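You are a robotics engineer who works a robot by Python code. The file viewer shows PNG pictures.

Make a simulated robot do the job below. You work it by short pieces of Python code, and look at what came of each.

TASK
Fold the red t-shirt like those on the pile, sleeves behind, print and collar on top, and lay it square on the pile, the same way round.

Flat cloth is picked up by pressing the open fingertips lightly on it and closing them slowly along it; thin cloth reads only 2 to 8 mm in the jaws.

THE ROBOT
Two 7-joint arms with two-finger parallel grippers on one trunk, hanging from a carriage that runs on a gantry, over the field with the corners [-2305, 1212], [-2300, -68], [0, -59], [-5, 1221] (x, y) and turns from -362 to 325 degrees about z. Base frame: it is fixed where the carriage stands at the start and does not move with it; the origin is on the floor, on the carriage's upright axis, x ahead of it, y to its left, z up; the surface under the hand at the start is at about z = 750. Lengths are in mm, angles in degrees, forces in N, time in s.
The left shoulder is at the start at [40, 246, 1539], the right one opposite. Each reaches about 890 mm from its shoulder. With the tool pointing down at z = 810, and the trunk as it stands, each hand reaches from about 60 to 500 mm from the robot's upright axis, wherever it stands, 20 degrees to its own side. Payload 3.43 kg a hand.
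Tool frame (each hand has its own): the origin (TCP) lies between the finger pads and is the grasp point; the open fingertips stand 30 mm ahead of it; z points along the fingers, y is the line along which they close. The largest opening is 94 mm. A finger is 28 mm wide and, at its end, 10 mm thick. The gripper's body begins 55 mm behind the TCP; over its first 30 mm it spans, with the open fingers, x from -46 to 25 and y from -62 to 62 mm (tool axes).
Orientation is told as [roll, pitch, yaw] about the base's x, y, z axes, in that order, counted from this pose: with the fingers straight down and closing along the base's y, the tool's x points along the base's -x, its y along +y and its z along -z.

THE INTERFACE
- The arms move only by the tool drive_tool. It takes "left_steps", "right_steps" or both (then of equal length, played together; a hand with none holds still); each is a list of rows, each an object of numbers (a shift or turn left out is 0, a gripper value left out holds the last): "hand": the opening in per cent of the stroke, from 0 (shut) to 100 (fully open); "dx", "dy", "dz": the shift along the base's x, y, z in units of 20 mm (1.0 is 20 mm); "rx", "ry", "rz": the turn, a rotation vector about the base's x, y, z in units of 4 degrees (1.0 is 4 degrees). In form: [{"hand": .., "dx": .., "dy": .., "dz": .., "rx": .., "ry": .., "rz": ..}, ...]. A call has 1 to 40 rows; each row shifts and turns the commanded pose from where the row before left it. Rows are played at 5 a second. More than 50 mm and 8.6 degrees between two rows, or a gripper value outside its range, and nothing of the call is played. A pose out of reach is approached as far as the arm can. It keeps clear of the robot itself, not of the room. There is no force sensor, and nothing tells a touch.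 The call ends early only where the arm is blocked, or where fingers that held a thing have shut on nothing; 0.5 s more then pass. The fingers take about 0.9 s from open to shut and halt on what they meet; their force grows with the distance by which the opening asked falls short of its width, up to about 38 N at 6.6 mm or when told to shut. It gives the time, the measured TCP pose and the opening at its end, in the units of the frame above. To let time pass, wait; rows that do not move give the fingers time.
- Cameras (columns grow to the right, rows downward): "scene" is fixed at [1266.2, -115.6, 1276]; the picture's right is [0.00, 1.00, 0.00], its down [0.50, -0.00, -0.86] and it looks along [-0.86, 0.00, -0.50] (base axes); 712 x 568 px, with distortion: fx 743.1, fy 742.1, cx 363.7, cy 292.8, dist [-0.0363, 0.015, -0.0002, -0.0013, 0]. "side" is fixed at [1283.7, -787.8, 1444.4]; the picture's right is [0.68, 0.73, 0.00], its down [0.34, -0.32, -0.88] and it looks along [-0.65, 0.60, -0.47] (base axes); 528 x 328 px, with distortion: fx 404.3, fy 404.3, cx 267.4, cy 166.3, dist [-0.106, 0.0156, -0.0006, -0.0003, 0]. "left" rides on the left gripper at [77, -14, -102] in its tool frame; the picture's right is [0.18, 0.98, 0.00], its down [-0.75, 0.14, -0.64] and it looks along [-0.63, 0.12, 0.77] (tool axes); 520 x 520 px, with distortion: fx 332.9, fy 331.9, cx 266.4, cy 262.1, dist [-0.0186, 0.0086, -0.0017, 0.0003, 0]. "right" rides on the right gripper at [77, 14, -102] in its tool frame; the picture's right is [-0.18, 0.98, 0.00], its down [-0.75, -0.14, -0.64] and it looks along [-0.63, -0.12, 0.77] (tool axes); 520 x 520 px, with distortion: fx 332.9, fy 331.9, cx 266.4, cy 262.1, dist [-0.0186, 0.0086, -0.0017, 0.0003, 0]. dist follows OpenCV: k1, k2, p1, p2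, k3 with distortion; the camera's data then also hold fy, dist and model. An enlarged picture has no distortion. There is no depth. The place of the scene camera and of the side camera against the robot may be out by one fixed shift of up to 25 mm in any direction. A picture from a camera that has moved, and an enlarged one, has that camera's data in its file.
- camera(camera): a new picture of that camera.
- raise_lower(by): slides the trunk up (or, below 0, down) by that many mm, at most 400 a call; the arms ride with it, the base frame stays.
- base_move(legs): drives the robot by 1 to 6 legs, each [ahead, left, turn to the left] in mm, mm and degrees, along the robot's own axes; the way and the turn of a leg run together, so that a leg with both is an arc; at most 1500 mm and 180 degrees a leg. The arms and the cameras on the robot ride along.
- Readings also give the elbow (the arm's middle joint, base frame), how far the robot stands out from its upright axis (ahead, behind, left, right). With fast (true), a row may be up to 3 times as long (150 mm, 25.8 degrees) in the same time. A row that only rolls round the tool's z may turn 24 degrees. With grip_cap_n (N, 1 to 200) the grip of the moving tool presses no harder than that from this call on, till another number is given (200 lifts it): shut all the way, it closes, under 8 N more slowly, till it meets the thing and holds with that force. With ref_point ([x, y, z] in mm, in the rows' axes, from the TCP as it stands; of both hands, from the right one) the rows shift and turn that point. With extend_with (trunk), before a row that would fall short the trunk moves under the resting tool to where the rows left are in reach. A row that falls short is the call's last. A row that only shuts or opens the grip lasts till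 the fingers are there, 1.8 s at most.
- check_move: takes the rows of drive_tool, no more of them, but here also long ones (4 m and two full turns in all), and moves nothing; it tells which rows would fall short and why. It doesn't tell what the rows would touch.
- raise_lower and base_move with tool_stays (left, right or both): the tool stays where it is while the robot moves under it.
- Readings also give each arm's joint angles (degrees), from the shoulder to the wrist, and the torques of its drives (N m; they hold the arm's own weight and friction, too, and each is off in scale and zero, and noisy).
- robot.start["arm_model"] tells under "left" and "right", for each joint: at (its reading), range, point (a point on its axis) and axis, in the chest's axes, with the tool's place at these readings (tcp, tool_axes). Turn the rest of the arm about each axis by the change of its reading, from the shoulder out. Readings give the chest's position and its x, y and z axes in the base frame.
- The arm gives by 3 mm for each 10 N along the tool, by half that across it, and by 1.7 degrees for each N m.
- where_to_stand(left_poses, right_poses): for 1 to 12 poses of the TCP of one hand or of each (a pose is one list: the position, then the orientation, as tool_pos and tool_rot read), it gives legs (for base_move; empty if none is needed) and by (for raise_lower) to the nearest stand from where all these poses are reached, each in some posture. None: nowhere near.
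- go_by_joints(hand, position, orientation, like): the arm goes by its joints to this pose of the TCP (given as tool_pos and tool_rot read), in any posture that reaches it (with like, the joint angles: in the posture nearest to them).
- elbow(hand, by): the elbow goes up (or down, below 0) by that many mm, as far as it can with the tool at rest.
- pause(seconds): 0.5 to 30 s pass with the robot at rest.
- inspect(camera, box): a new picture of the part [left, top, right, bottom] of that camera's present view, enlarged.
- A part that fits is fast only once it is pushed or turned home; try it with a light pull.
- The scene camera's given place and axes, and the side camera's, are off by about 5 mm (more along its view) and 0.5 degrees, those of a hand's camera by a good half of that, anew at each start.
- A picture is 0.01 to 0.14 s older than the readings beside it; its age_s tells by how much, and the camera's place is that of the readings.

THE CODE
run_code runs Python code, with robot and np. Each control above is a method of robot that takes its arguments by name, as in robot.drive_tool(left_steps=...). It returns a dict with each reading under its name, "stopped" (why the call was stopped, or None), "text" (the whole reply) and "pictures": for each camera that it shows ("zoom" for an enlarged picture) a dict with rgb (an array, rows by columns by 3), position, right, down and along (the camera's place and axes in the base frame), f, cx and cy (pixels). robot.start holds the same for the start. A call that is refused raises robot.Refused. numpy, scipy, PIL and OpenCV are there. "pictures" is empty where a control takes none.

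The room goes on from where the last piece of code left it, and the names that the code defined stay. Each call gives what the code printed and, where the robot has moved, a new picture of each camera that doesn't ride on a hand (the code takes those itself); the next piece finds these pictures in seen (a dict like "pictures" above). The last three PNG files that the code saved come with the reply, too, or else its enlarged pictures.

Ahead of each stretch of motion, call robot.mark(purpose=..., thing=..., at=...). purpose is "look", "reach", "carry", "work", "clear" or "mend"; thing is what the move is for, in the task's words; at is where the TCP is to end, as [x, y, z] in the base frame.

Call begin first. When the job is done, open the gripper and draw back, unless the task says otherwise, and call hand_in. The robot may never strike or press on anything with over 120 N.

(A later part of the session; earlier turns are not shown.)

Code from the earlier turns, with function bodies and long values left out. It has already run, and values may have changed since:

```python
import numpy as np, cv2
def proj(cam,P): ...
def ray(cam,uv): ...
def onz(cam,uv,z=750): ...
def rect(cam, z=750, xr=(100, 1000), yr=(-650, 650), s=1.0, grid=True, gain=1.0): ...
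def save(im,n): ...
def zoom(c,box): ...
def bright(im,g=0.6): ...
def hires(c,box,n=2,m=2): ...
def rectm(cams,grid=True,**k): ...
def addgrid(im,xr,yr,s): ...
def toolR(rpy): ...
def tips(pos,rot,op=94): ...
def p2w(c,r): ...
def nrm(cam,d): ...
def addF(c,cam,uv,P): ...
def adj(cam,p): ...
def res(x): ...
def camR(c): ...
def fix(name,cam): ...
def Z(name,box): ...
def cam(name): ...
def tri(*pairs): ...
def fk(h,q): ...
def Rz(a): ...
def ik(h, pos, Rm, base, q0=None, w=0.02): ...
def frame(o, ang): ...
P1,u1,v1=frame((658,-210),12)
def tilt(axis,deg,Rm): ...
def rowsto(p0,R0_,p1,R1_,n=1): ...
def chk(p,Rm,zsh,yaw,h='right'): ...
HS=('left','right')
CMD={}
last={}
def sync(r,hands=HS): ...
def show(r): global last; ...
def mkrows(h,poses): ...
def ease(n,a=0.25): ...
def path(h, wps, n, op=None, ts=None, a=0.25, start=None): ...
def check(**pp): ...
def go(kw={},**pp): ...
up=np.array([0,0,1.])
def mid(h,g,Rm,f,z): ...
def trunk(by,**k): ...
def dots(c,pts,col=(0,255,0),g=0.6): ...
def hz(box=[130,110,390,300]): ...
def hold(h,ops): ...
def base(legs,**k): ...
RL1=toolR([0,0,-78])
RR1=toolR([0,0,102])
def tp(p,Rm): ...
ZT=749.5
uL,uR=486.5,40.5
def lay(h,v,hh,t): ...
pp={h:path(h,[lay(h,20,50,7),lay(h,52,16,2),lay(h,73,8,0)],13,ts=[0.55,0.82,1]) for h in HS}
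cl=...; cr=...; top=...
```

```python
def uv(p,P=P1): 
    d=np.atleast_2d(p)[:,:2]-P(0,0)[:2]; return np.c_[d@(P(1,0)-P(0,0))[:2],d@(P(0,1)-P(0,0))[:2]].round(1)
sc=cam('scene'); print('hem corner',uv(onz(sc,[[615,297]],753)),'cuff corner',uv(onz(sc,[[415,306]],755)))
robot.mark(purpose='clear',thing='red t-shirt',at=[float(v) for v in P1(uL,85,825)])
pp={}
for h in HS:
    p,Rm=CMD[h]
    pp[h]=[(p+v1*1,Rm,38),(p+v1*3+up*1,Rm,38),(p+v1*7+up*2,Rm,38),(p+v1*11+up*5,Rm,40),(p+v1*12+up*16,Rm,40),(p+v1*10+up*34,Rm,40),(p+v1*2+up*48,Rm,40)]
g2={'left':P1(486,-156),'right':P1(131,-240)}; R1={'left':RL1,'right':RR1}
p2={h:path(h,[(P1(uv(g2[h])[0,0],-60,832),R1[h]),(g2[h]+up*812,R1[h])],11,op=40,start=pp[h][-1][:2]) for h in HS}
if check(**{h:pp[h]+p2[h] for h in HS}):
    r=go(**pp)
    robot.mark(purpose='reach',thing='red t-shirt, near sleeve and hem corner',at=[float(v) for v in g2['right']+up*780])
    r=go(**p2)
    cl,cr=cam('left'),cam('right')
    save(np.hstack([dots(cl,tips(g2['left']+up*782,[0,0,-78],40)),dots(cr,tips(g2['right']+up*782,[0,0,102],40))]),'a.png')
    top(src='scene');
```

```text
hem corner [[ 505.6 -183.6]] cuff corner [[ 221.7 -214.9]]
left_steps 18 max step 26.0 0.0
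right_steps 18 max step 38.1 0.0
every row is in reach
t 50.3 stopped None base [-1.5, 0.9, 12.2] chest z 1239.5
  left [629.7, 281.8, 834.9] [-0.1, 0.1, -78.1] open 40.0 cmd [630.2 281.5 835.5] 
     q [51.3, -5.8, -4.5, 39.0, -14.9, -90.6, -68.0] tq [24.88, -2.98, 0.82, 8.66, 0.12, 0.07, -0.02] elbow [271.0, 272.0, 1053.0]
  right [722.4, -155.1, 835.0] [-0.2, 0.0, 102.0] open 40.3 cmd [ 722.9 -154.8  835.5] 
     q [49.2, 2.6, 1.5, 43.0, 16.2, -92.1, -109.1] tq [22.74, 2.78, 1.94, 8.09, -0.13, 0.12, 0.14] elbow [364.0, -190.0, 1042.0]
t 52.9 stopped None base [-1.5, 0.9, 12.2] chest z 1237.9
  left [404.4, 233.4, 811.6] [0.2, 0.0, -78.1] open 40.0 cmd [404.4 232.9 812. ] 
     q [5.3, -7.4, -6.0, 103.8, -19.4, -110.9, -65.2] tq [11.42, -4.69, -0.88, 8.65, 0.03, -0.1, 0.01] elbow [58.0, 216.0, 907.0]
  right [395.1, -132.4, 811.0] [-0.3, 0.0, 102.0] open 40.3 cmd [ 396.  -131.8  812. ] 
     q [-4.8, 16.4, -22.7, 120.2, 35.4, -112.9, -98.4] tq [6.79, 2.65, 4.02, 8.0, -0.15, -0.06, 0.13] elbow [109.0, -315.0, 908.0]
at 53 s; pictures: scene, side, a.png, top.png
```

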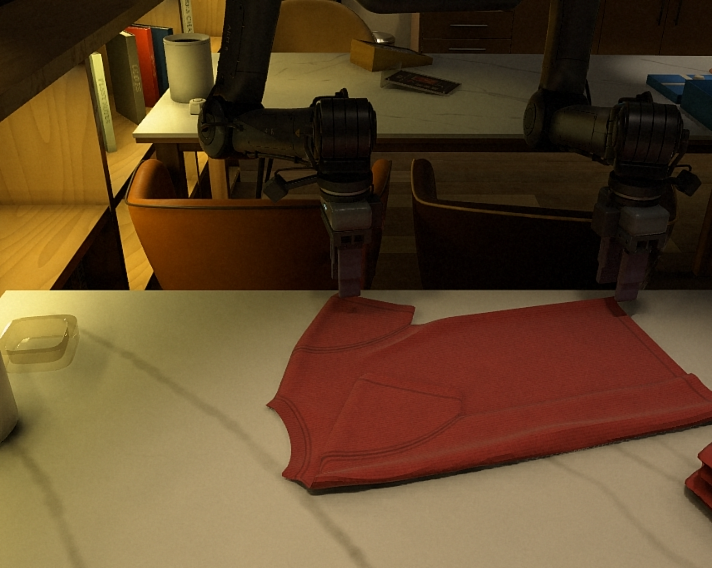

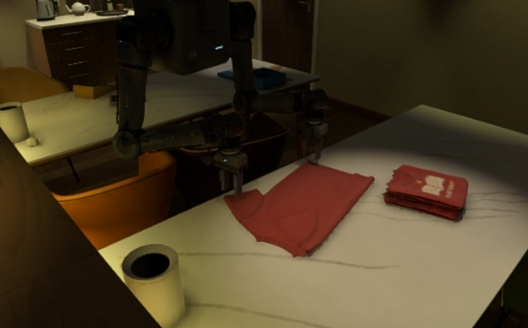

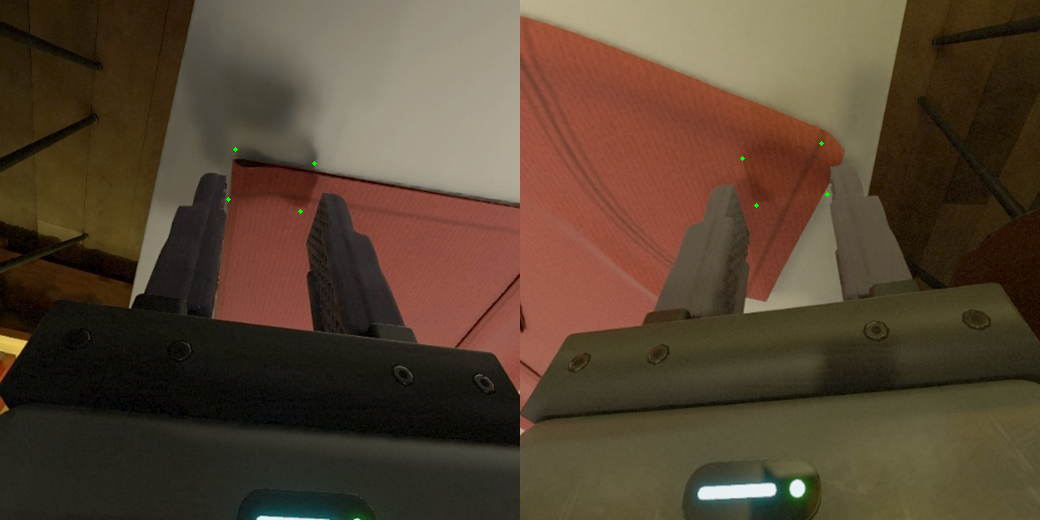

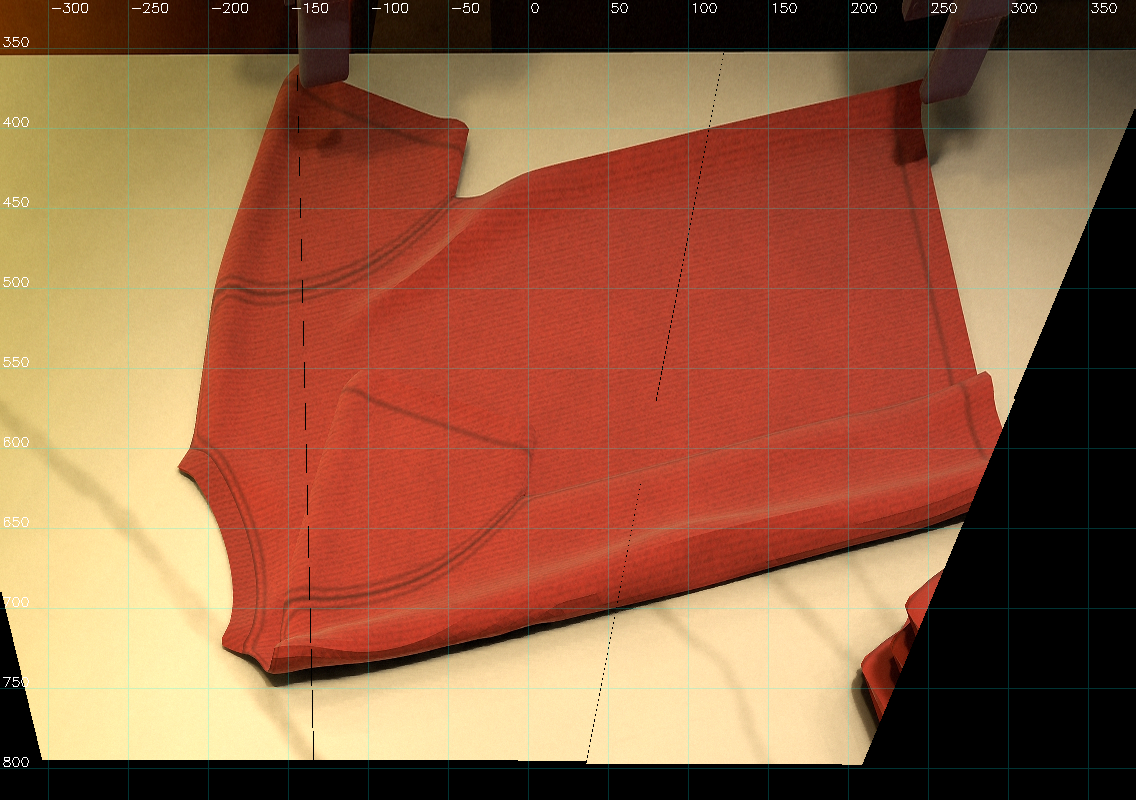

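```python
def rectuv(cams,P,z,ur,vr,s=2,gain=1.6,step=20):
    us=np.arange(ur[0],ur[1],1/s); vs=np.arange(vr[0],vr[1],1/s); U,V=np.meshgrid(us,vs)
    o=P(0,0,z); W=o+U[...,None]*(P(1,0,z)-o)+V[...,None]*(P(0,1,z)-o); acc=np.zeros(U.shape+(3,),np.uint8)
    for c in cams:
        q=proj(c,W).astype(np.float32); H,Wd=c['rgb'].shape[:2]
        m=(q[...,0]>=0)&(q[...,0]<=Wd-1)&(q[...,1]>=0)&(q[...,1]<=H-1)
        acc[m]=cv2.remap(c['rgb'],q[...,0],q[...,1],cv2.INTER_LINEAR)[m]
    im=np.clip(255*(acc/255.*gain)**0.85,0,255).astype(np.uint8); ov=im.copy()
    for a in range(int(np.ceil(ur[0]/step)*step),int(ur[1]),step): cv2.line(ov,(int(round((a-ur[0])*s)),0),(int(round((a-ur[0])*s)),im.shape[0]),(0,255,255),1)
    for b in range(int(np.ceil(vr[0]/step)*step),int(vr[1]),step): cv2.line(ov,(0,int(round((b-vr[0])*s))),(im.shape[1],int(round((b-vr[0])*s))),(0,255,255),1)
    im=cv2.addWeighted(im,0.85,ov,0.15,0)
    for a in range(int(np.ceil(ur[0]/step)*step),int(ur[1]),step): cv2.putText(im,str(a),(int((a-ur[0])*s)+1,11),0,0.36,(255,255,255),1)
    for b in range(int(np.ceil(vr[0]/step)*step),int(vr[1]),step): cv2.putText(im,str(b),(1,int((b-vr[0])*s)-2),0,0.36,(255,255,255),1)
    return im
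def HZ(c,box,n,m): return [fix(c,z) for z in hires(c,box,n,m)]
sdz=HZ('side',[200,140,400,275],2,2); scz=HZ('scene',[230,270,712,520],3,2)
save(rectuv(sdz,P1,752,(-40,560),(-310,140),s=2.2),'a.png')
save(rectuv(scz,P1,752,(-40,560),(-310,140),s=2.2),'b.png')
save(np.hstack([rectuv([cr],P1,753,(40,260),(-310,-110),s=3),rectuv([cl],P1,753,(400,560),(-210,-10),s=3)]),'c.png')
```

```text
at 53 s; pictures: a.png, b.png, c.png
```

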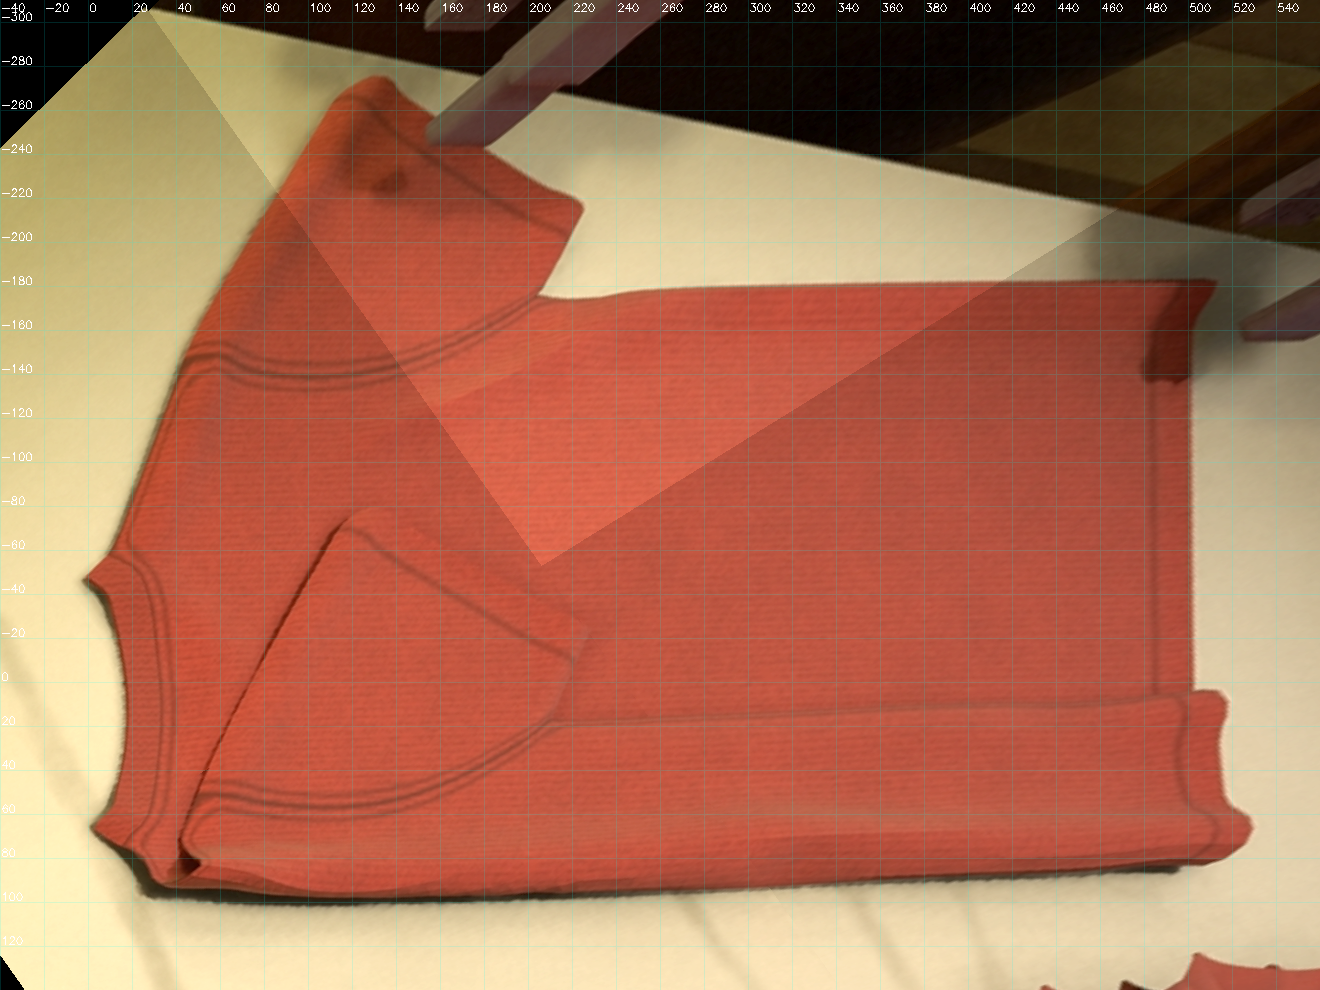

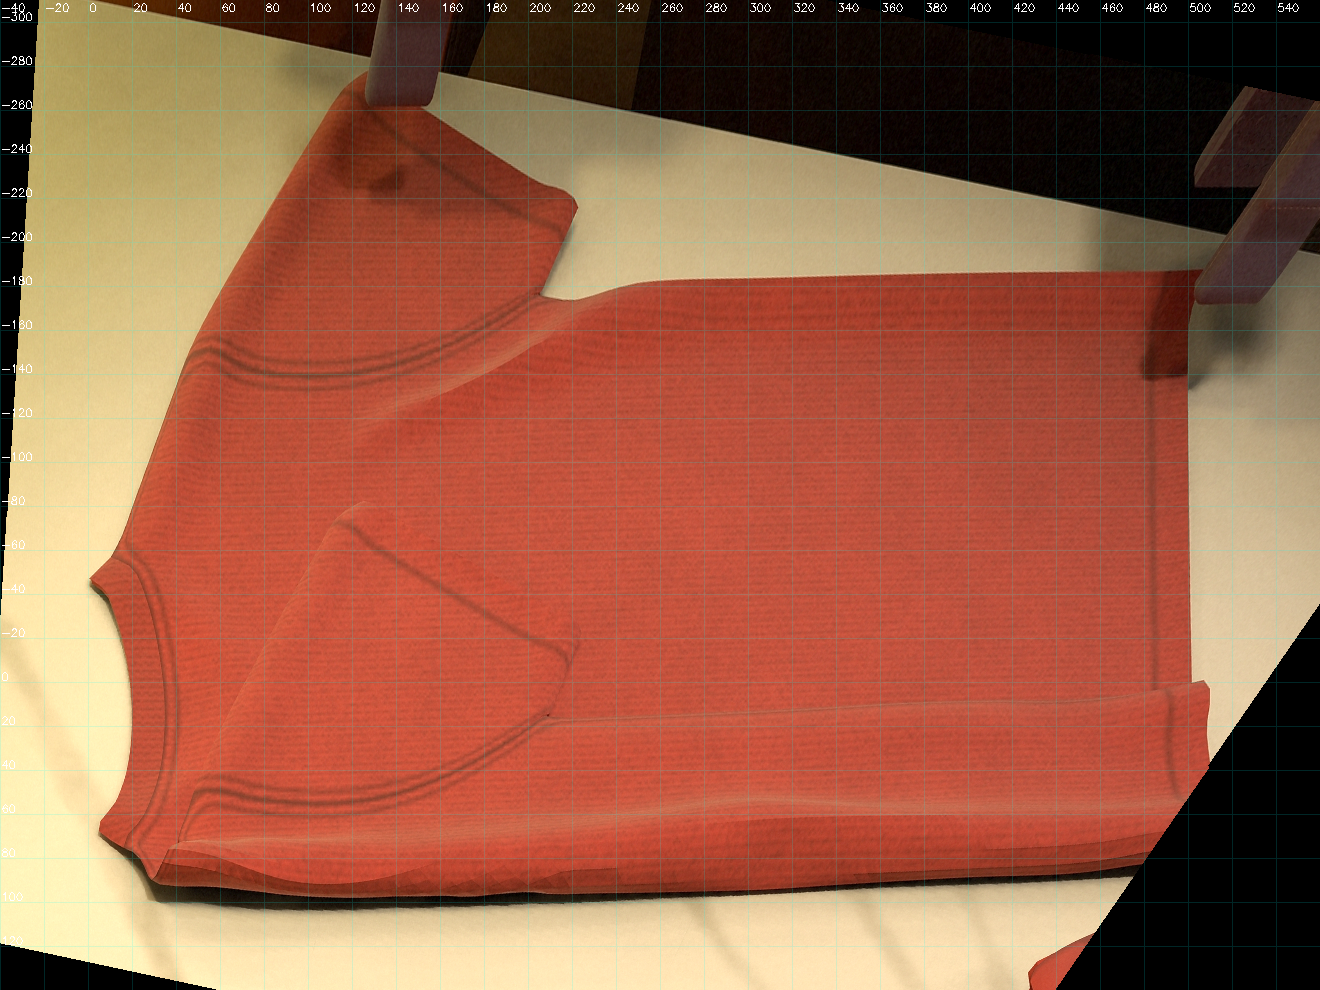

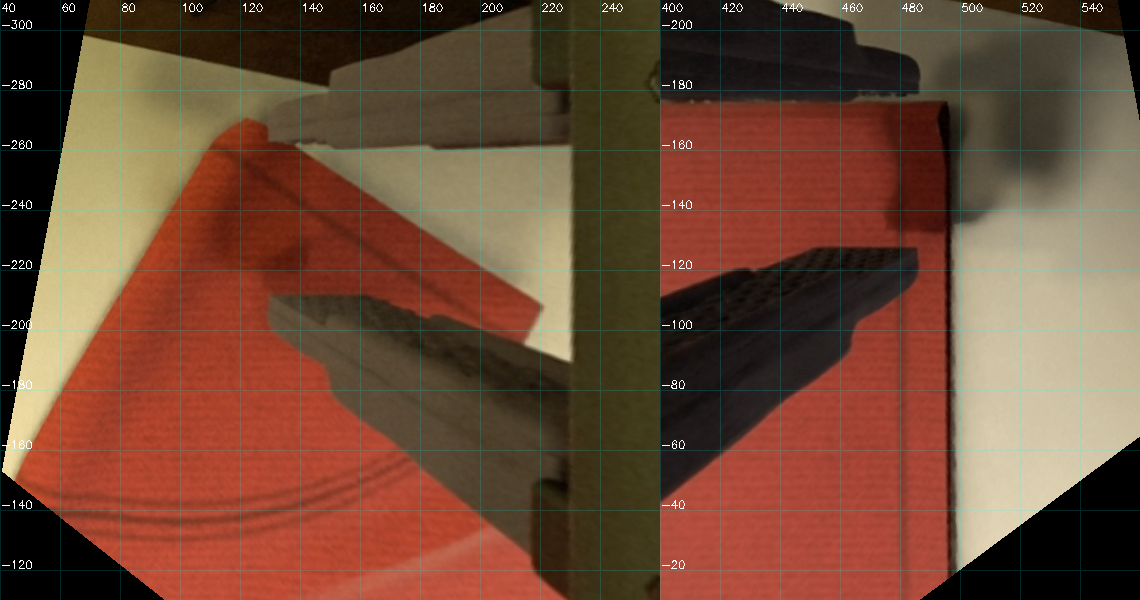

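```python
g2={'left':P1(481,-152),'right':P1(126,-237)}
def pinch(h,g,Rm,ops,drift): return [(g+drift*(i+1)/len(ops),Rm,o) for i,o in enumerate(ops)]
pp={h:path(h,[(g2[h]+up*780,R1[h])],5)+[(g2[h]+up*779.5,R1[h],None)] for h in HS}
ops=[36,32,28,24,20,16,12,0,0]
for h in HS: pp[h]+=pinch(h,g2[h]+up*779.5,R1[h],ops,v1*4.5)+[(g2[h]+up*779.5+v1*4.5,R1[h],0)]
if check(**pp):
    r=go(**pp)
    a,b,im=hz([170,110,350,290]); save(im,'a.png')
    scz=HZ('scene',[230,270,712,520],3,2); save(rectuv(scz,P1,752,(-40,560),(-310,140),s=2.2),'b.png')
```

```text
left_steps 16 max step 8.0 0.0
right_steps 16 max step 7.9 0.0
every row is in reach
t 61.6 stopped None base [-1.5, 0.9, 12.2] chest z 1238.0
  left [415.2, 230.3, 782.9] [0.3, 0.2, -78.1] open 4.3 cmd [413.7 229.8 779.5] 
     q [6.1, -5.9, -7.5, 98.4, -19.4, -105.9, -63.4] tq [9.41, -3.22, 0.21, 5.42, 0.03, -0.08, -0.03] elbow [61.0, 225.0, 907.0]
  right [405.0, -135.3, 781.9] [0.0, -0.4, 102.2] open 3.8 cmd [ 404.4 -135.1  779.5] 
     q [-5.7, 12.9, -19.9, 115.1, 35.4, -108.3, -102.8] tq [4.49, 2.33, 3.51, 5.33, -0.06, 0.37, 0.08] elbow [100.0, -297.0, 904.0]
at 62 s; pictures: scene, side, a.png, b.png
```

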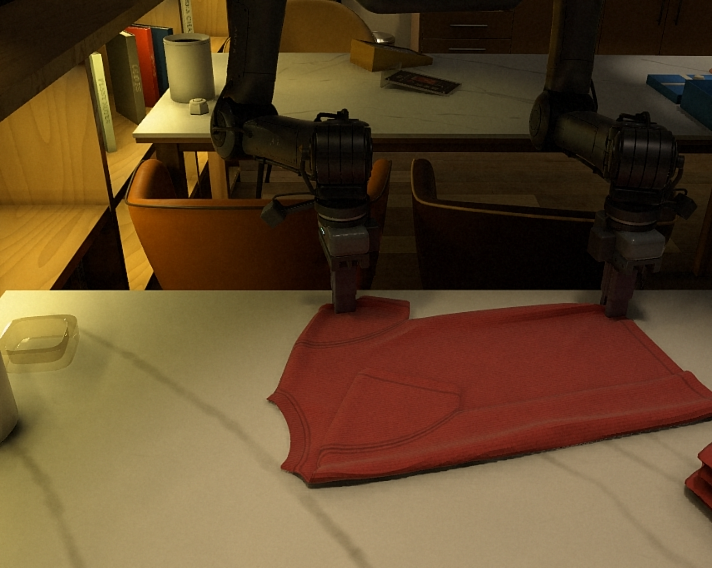

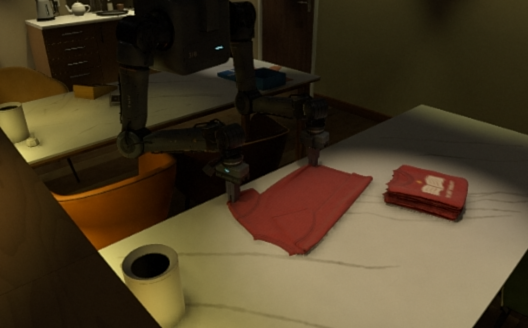

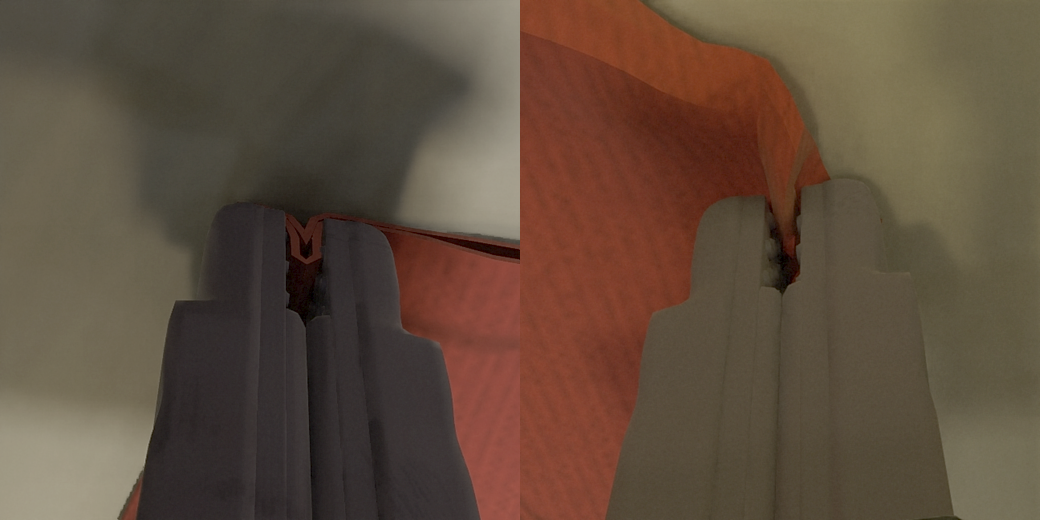

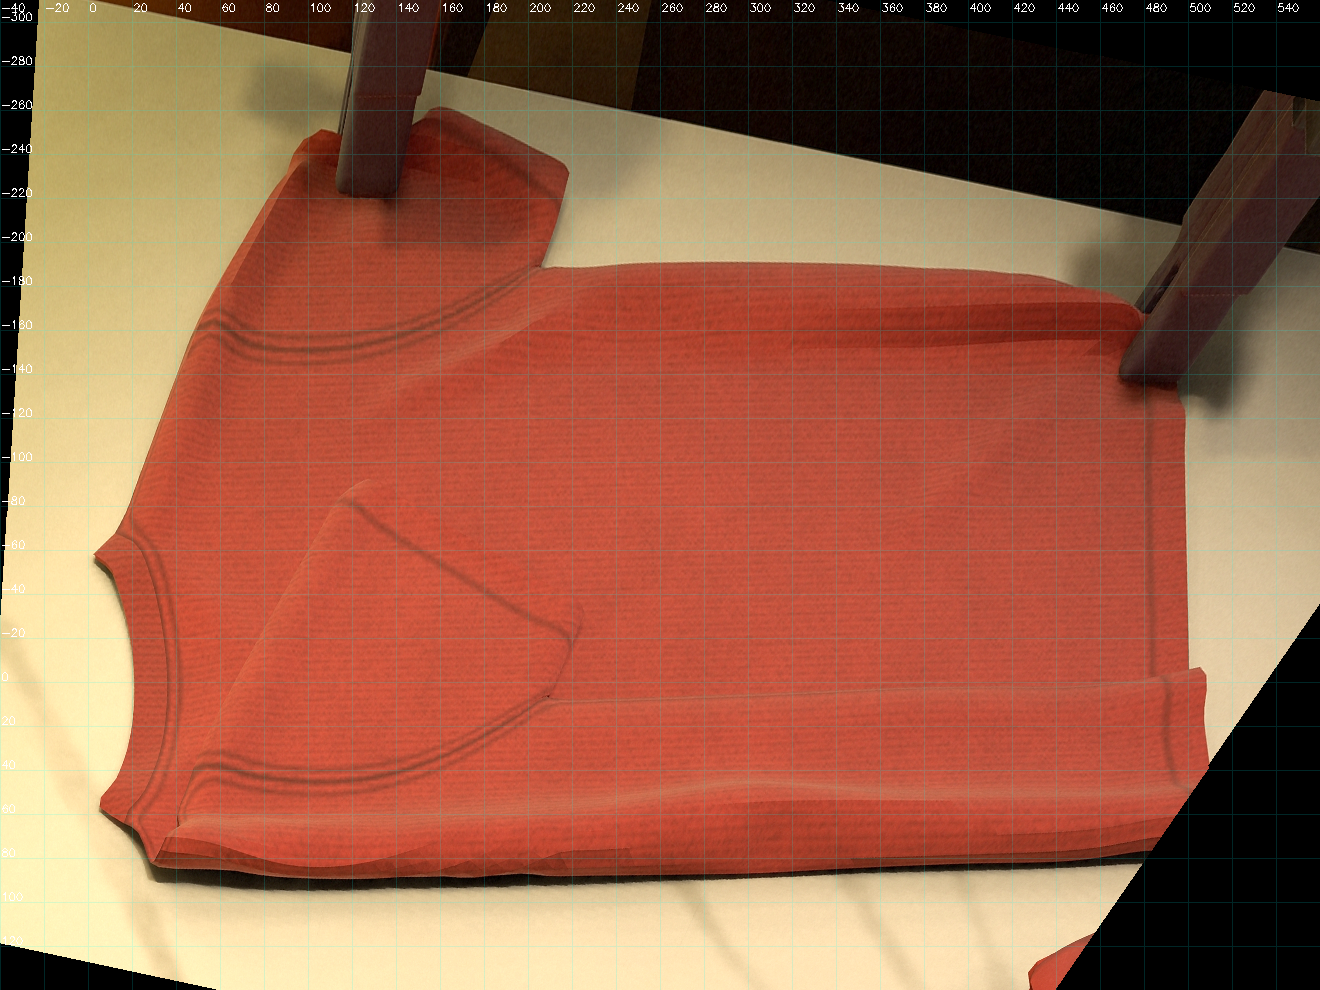

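```python
def W1(h,u,v,hh,t): return tp(P1(u,v,ZT+hh),tilt(u1,t,R1[h]))   # t>0: fingers lean back toward the robot
ts=[0.25,0.5,0.75,1]
pp={'left':path('left',[W1('left',481,-131,34,0),W1('left',481,-108,54,6),W1('left',481,-84,42,22),W1('left',481,-69,20,35)],18,ts=ts),
    'right':path('right',[W1('right',125,-178,74,-5),W1('right',124,-110,124,-6),W1('right',124,-45,78,3),W1('right',124,10,16,15)],18,ts=ts)}
print([round(np.linalg.norm((a[0]+30*a[1][:,2])-(b[0]+30*b[1][:,2]))) for a,b in zip(pp['left'],pp['right'])])
if check(**pp):
    robot.mark(purpose='work',thing='red t-shirt, near side and sleeve',at=[float(v) for v in pp['right'][-1][0]])
    r=go(**pp)
    cl,cr=cam('left'),cam('right'); save(bright(np.hstack([cl['rgb'],cr['rgb']])),'a.png')
    scz=HZ('scene',[230,270,712,520],3,2); save(rectuv(scz,P1,752,(-40,560),(-180,140),s=2.2),'b.png')
    sdz=HZ('side',[200,140,400,275],2,2); save(rectuv(sdz,P1,752,(-40,560),(-180,140),s=2.2),'c.png')
```

```text
[364, 364, 363, 362, 361, 361, 362, 363, 364, 363, 362, 361, 361, 362, 363, 364, 365, 366]
left_steps 18 max step 10.3 4.4
right_steps 18 max step 25.6 3.3
left hand would fall short: row 9, 10, 11, 12, 13, 14, 15, 16 (row 9: joint 6 at its end (1 is at the shoulder); short by 4.0 mm and 1.0 degrees; another posture of the arm reaches the last pose; with extend_with the robot looks for a place from which the rows are in reach)
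right hand would fall short: row 7, 8, 10 (row 7: joint 6 at its end (1 is at the shoulder); short by 17.0 mm and 0.0 degrees; another posture of the arm reaches the last pose; with extend_with the robot looks for a place from which the rows are in reach)
at 62 s; pictures: scene, side
```

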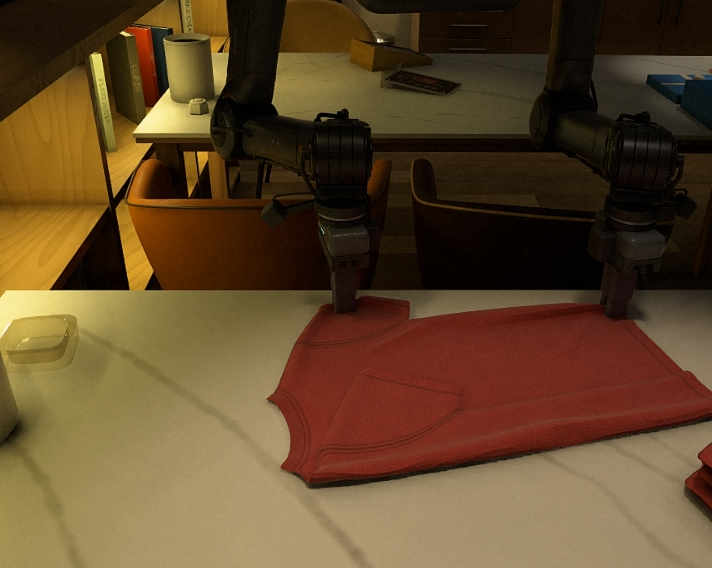

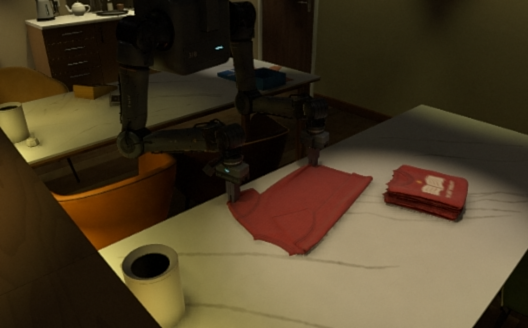

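```python
def lp(t): return path('left',[W1('left',481,-131,34,t[0]),W1('left',481,-108,52,t[1]),W1('left',481,-84,40,t[2]),W1('left',481,-69,20,t[3])],18,ts=ts)
def rp(t): return path('right',[W1('right',125,-178,72,t[0]),W1('right',124,-110,120,t[1]),W1('right',124,-45,76,t[2]),W1('right',124,10,16,t[3])],18,ts=ts)
for t in ((0,0,8,20),(0,0,10,30),(0,-2,5,35),(-3,-3,5,15)):
    print(t); check(left=lp(t))
for t in ((-10,-15,-3,10),(-12,-18,-6,8),(-8,-12,-2,12)):
    print(t); check(right=rp(t))
for t in (10,20,25,30,35):
    print(t,ik('left',*W1('left',481,-69,20,t),(-1.5,0.9,12.2,1238),last['left_joint angles']))
```

```text
(0, 0, 8, 20)
left_steps 18 max step 9.3 3.3
every row is in reach
(0, 0, 10, 30)
left_steps 18 max step 9.4 5.5
left hand would fall short: row 14, 15, 16 (row 14: joint 6 at its end (1 is at the shoulder); short by 8.0 mm and 5.0 degrees; another posture of the arm reaches the last pose; with extend_with the robot looks for a place from which the rows are in reach)
(0, -2, 5, 35)
left_steps 18 max step 9.8 8.2
left hand would fall short: row 14, 15, 16, 17 (row 14: joint 6 at its end (1 is at the shoulder); short by 3.0 mm and 3.0 degrees; another posture of the arm reaches the last pose; with extend_with the robot looks for a place from which the rows are in reach)
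(-3, -3, 5, 15)
left_steps 18 max step 9.1 2.7
every row is in reach
(-10, -15, -3, 10)
right_steps 18 max step 25.0 3.5
every row is in reach
(-12, -18, -6, 8)
right_steps 18 max step 24.9 3.8
every row is in reach
(-8, -12, -2, 12)
right_steps 18 max step 24.8 3.8
every row is in reach
10 (array([  26.,   -9.,   -2.,   73.,  -17., -111.,  -67.]), np.float64(0.0), np.float64(0.0), array([170., 235., 952.]))
20 (array([  33.,   -8.,   -6.,   61.,   -0., -114.,  -80.]), np.float64(2.9), np.float64(0.5), array([202., 245., 976.]))
25 (array([  38.,   -9.,   -4.,   51.,   -0., -114.,  -80.]), np.float64(7.9), np.float64(0.7), array([224., 247., 996.]))
30 (array([  52.,   -8.,   17.,   24.,  -50., -114.,  -37.]), np.float64(0.1), np.float64(0.0), array([ 272.,  271., 1055.]))
35 (array([  51.,   -9.,    7.,   27.,  -19., -114.,  -65.]), np.float64(0.1), np.float64(0.0), array([ 269.,  260., 1050.]))
at 62 s; pictures: scene, side
```

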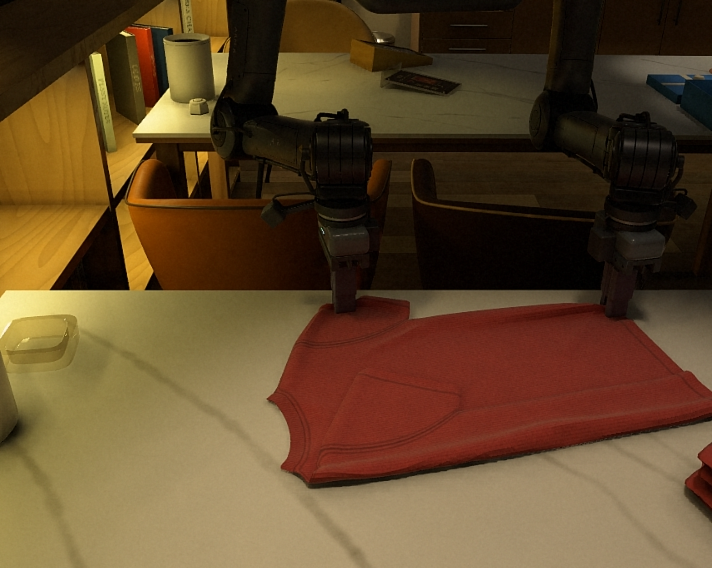

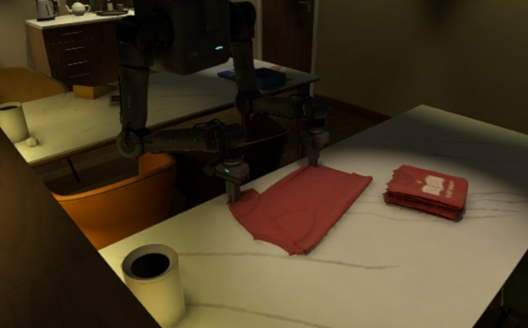

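```python
pp={'left':lp((0,0,8,20)),'right':rp((-10,-14,-2,11))}
if check(**pp):
    robot.mark(purpose='work',thing='red t-shirt, near side and sleeve',at=[float(v) for v in pp['right'][-1][0]])
    r=go(**pp)
    cl,cr=cam('left'),cam('right'); save(bright(np.hstack([cl['rgb'],cr['rgb']])),'a.png')
    scz=HZ('scene',[230,270,712,520],3,2); save(rectuv(scz,P1,752,(-40,560),(-180,140),s=2.2),'b.png')
    a,b,im=hz([120,90,380,300]); save(im,'c.png')
```

```text
left_steps 18 max step 9.3 3.3
right_steps 18 max step 25.0 3.5
every row is in reach
t 65.7 stopped None base [-1.5, 0.9, 12.2] chest z 1238.0
  left [500.3, 248.2, 797.2] [-19.8, 0.1, -78.2] open 4.1 cmd [500.5 248.3 797.7] 
     q [33.3, -9.7, 0.4, 60.9, -14.9, -115.2, -69.0] tq [19.86, -3.41, -0.92, 8.7, -0.12, -0.37, 0.03] elbow [204.0, 237.0, 976.0]
  right [647.3, -85.7, 794.7] [10.8, -0.2, 102.2] open 3.7 cmd [647.6 -85.4 794.9] 
     q [43.3, -2.3, -6.6, 46.5, 21.6, -101.2, -105.6] tq [20.61, 0.66, 1.79, 8.29, -0.02, -0.13, 0.06] elbow [335.0, -162.0, 1013.0]
at 66 s; pictures: scene, side, a.png, b.png, c.png
```

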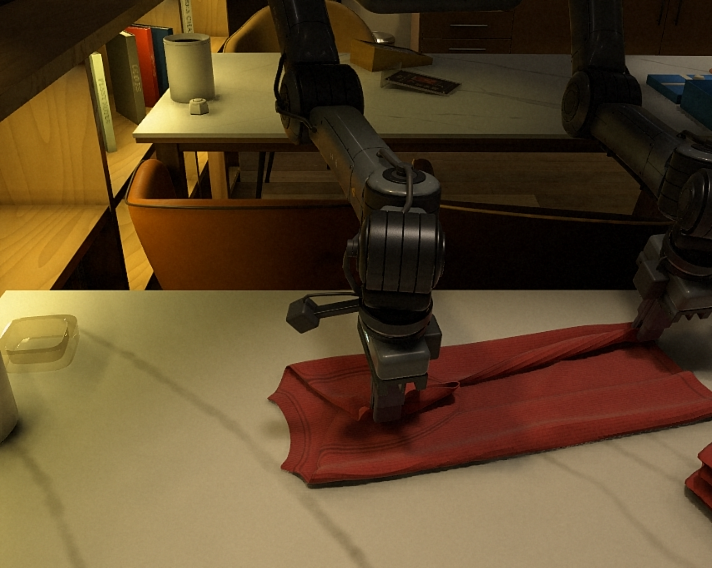

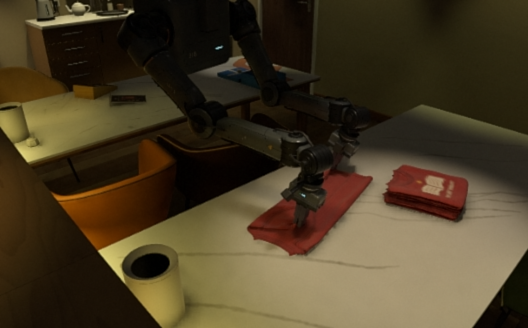

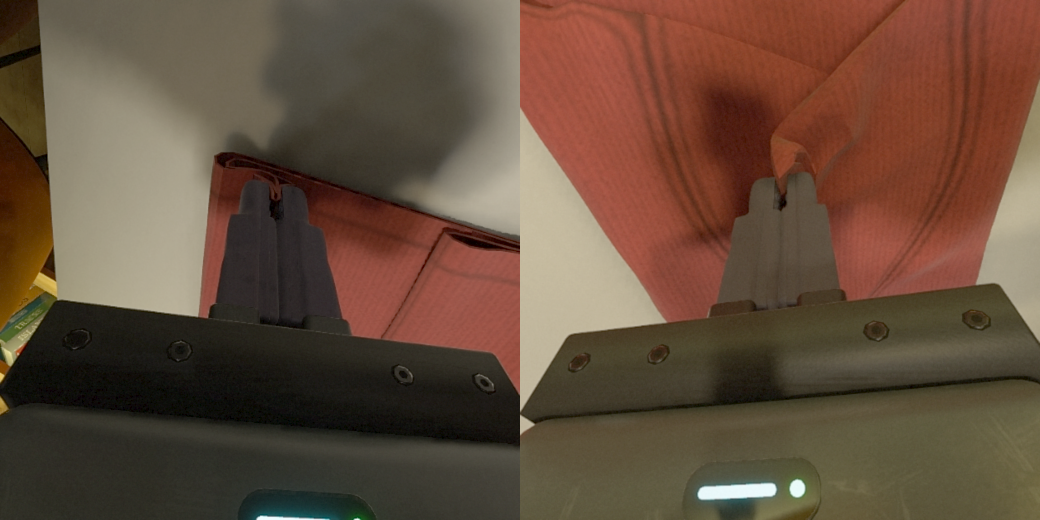

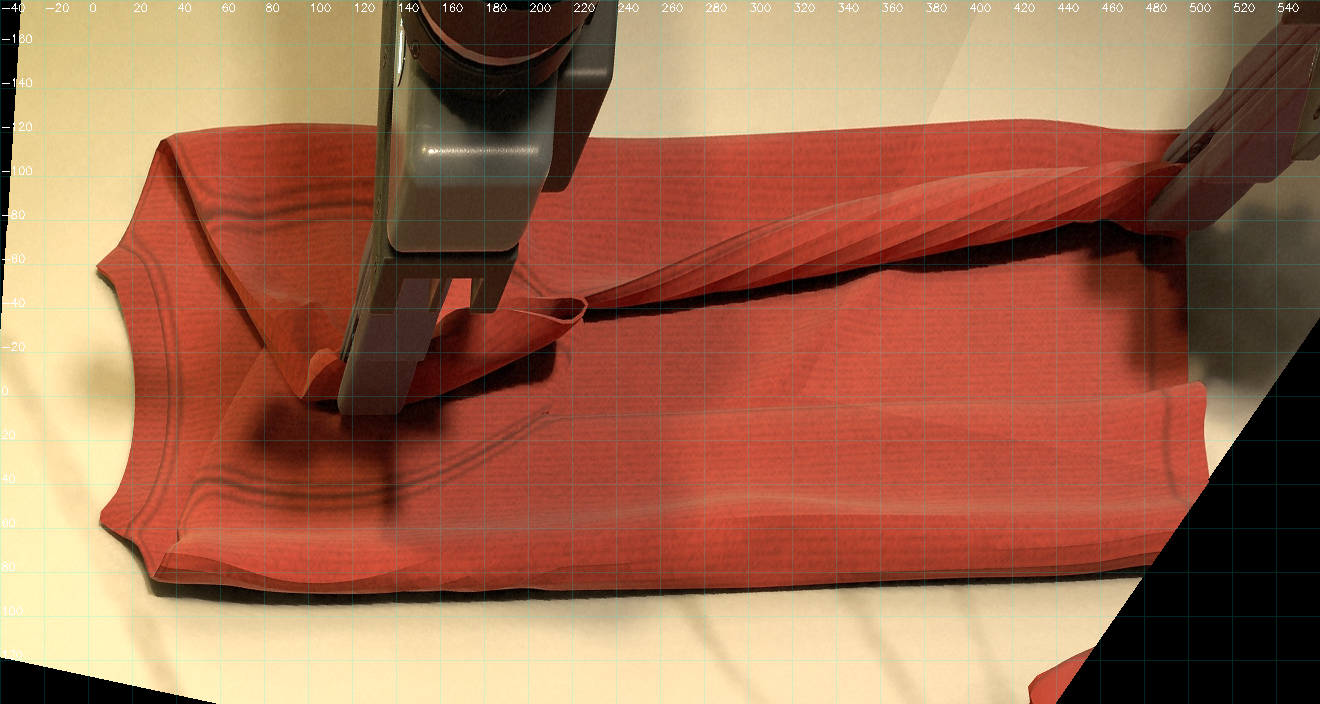

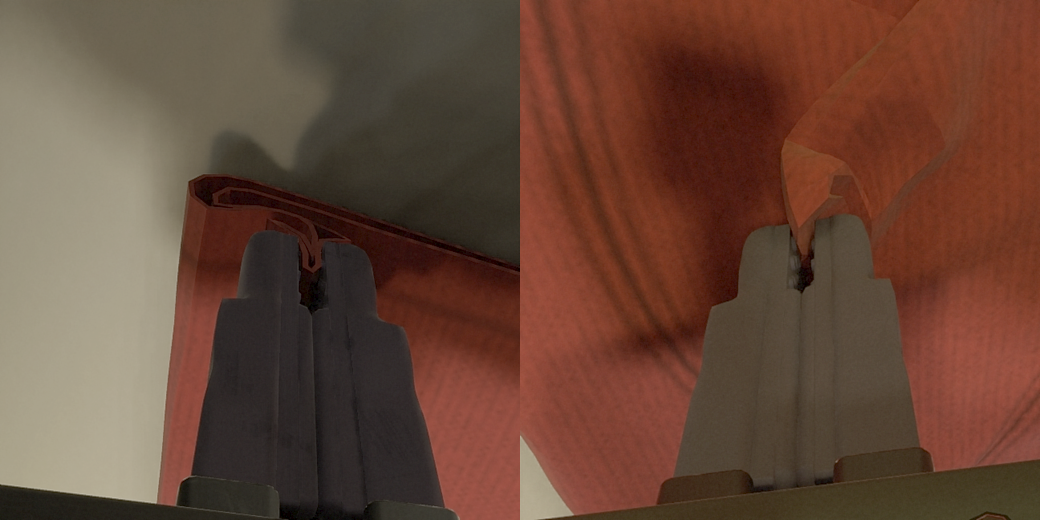

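```python
save(np.hstack([rectuv([cr],P1,757,(40,300),(-150,130),s=2.5),rectuv([cl],P1,757,(360,560),(-150,130),s=2.5)]),'a.png')
sdz=HZ('side',[200,140,400,275],2,2); save(rectuv(sdz,P1,757,(-40,560),(-180,140),s=2.2),'b.png')
z=Z('side',[238,205,328,262]); z2=Z('scene',[400,300,680,420]); save(np.hstack([cv2.resize(bright(z['rgb']),(914,568)),bright(z2['rgb'])]),'c.png')
```

```text
Traceback (most recent call last):
  File "code28", line 4, in <module>
    z=Z('side',[238,205,328,262]); z2=Z('scene',[400,300,680,420]); save(np.hstack([cv2.resize(bright(z['rgb']),(914,568)),bright(z2['rgb'])]),'c.png')
                                                                         ~~~~~~~~~^^^^^^^^^^^^^^^^^^^^^^^^^^^^^^^^^^^^^^^^^^^^^^^^^^^^^^^^^^^^
ValueError: all the input array dimensions except for the concatenation axis must match exactly, but along dimension 0, the array at index 0 has size 568 and the array at index 1 has size 571
at 66 s; pictures: a.png, b.png
```

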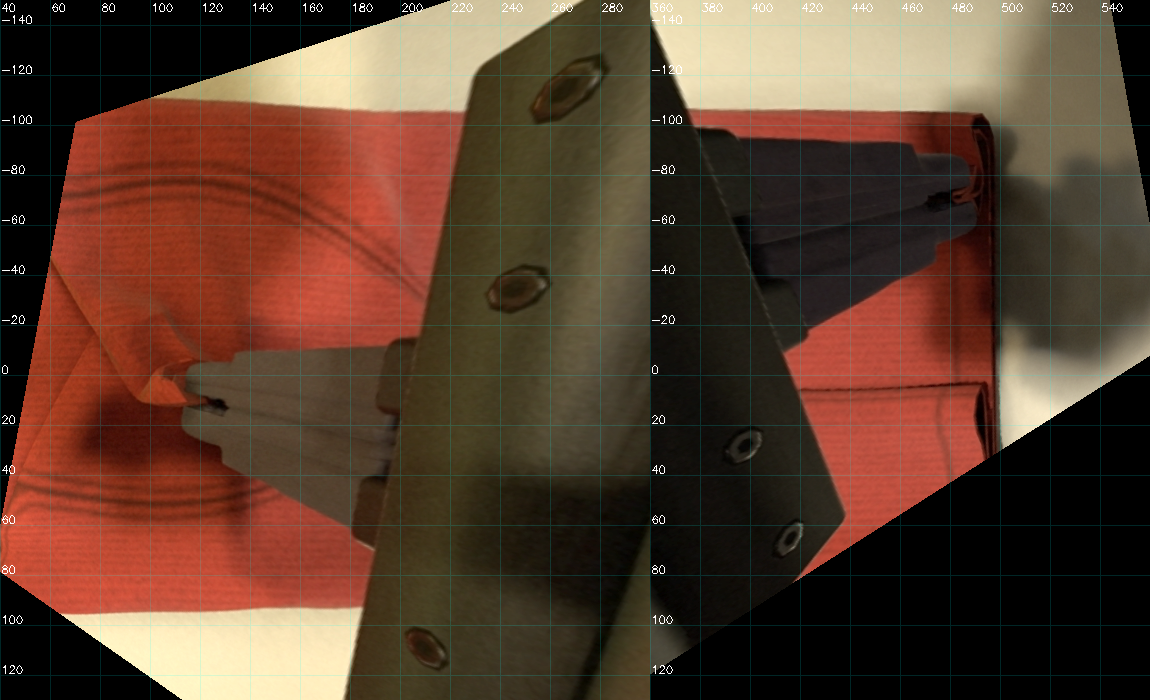

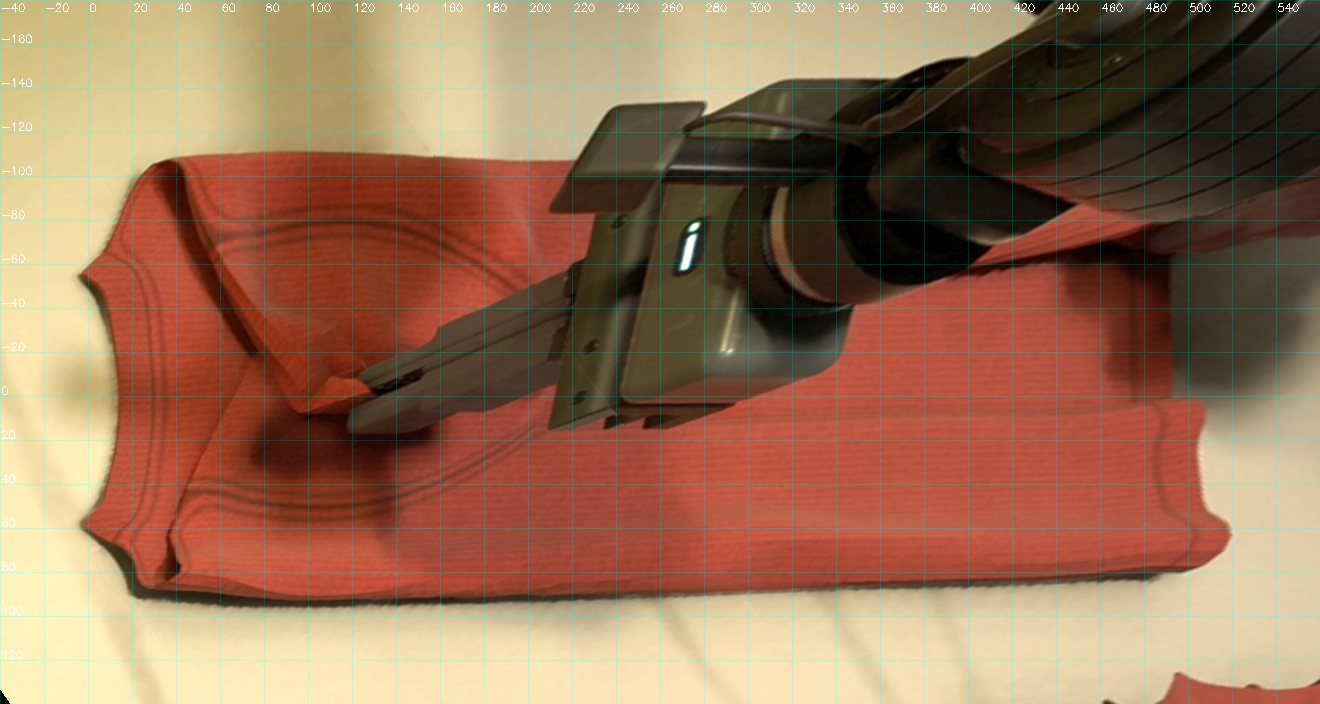

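```python
pp={'left':[W1('left',481,-63,19,20)+(None,),W1('left',481,-57,19,20)+(None,),W1('left',481,-56,21,18)+(32,),W1('left',481,-52,22,15)+(32,),W1('left',481,-48,22,12)+(32,)],
    'right':[W1('right',124,15,16,11)+(None,),W1('right',124,20,16,11)+(None,),W1('right',124,21,19,10)+(38,),W1('right',124,25,21,8)+(38,),W1('right',124,29,22,6)+(38,)]}
if check(**pp):
    r=go(**pp)
    a,b,im=hz([120,90,400,320]); save(im,'a.png')
    scz=HZ('scene',[230,270,712,520],3,2); save(rectuv(scz,P1,757,(-40,560),(-180,140),s=2.2),'b.png')
```

```text
left_steps 5 max step 6.1 3.0
right_steps 5 max step 5.0 2.0
every row is in reach
t 67.2 stopped None base [-1.4, 0.9, 12.2] chest z 1238.0
  left [517.1, 252.4, 800.7] [-12.2, -0.1, -78.2] open 32.1 cmd [517.1 251.8 800.8] 
     q [31.9, -8.8, -1.1, 64.8, -16.0, -110.1, -68.3] tq [20.16, -3.66, -0.2, 8.27, -0.07, -0.22, -0.02] elbow [197.1, 240.0, 970.0]
  right [663.1, -82.3, 801.4] [5.9, -0.2, 102.1] open 37.7 cmd [663.7 -82.  801.3] 
     q [43.0, -2.6, -5.8, 48.3, 21.3, -97.7, -105.5] tq [20.86, -0.16, 1.68, 8.45, 0.1, -0.02, 0.1] elbow [334.0, -161.0, 1012.0]
at 67 s; pictures: scene, side, a.png, b.png
```

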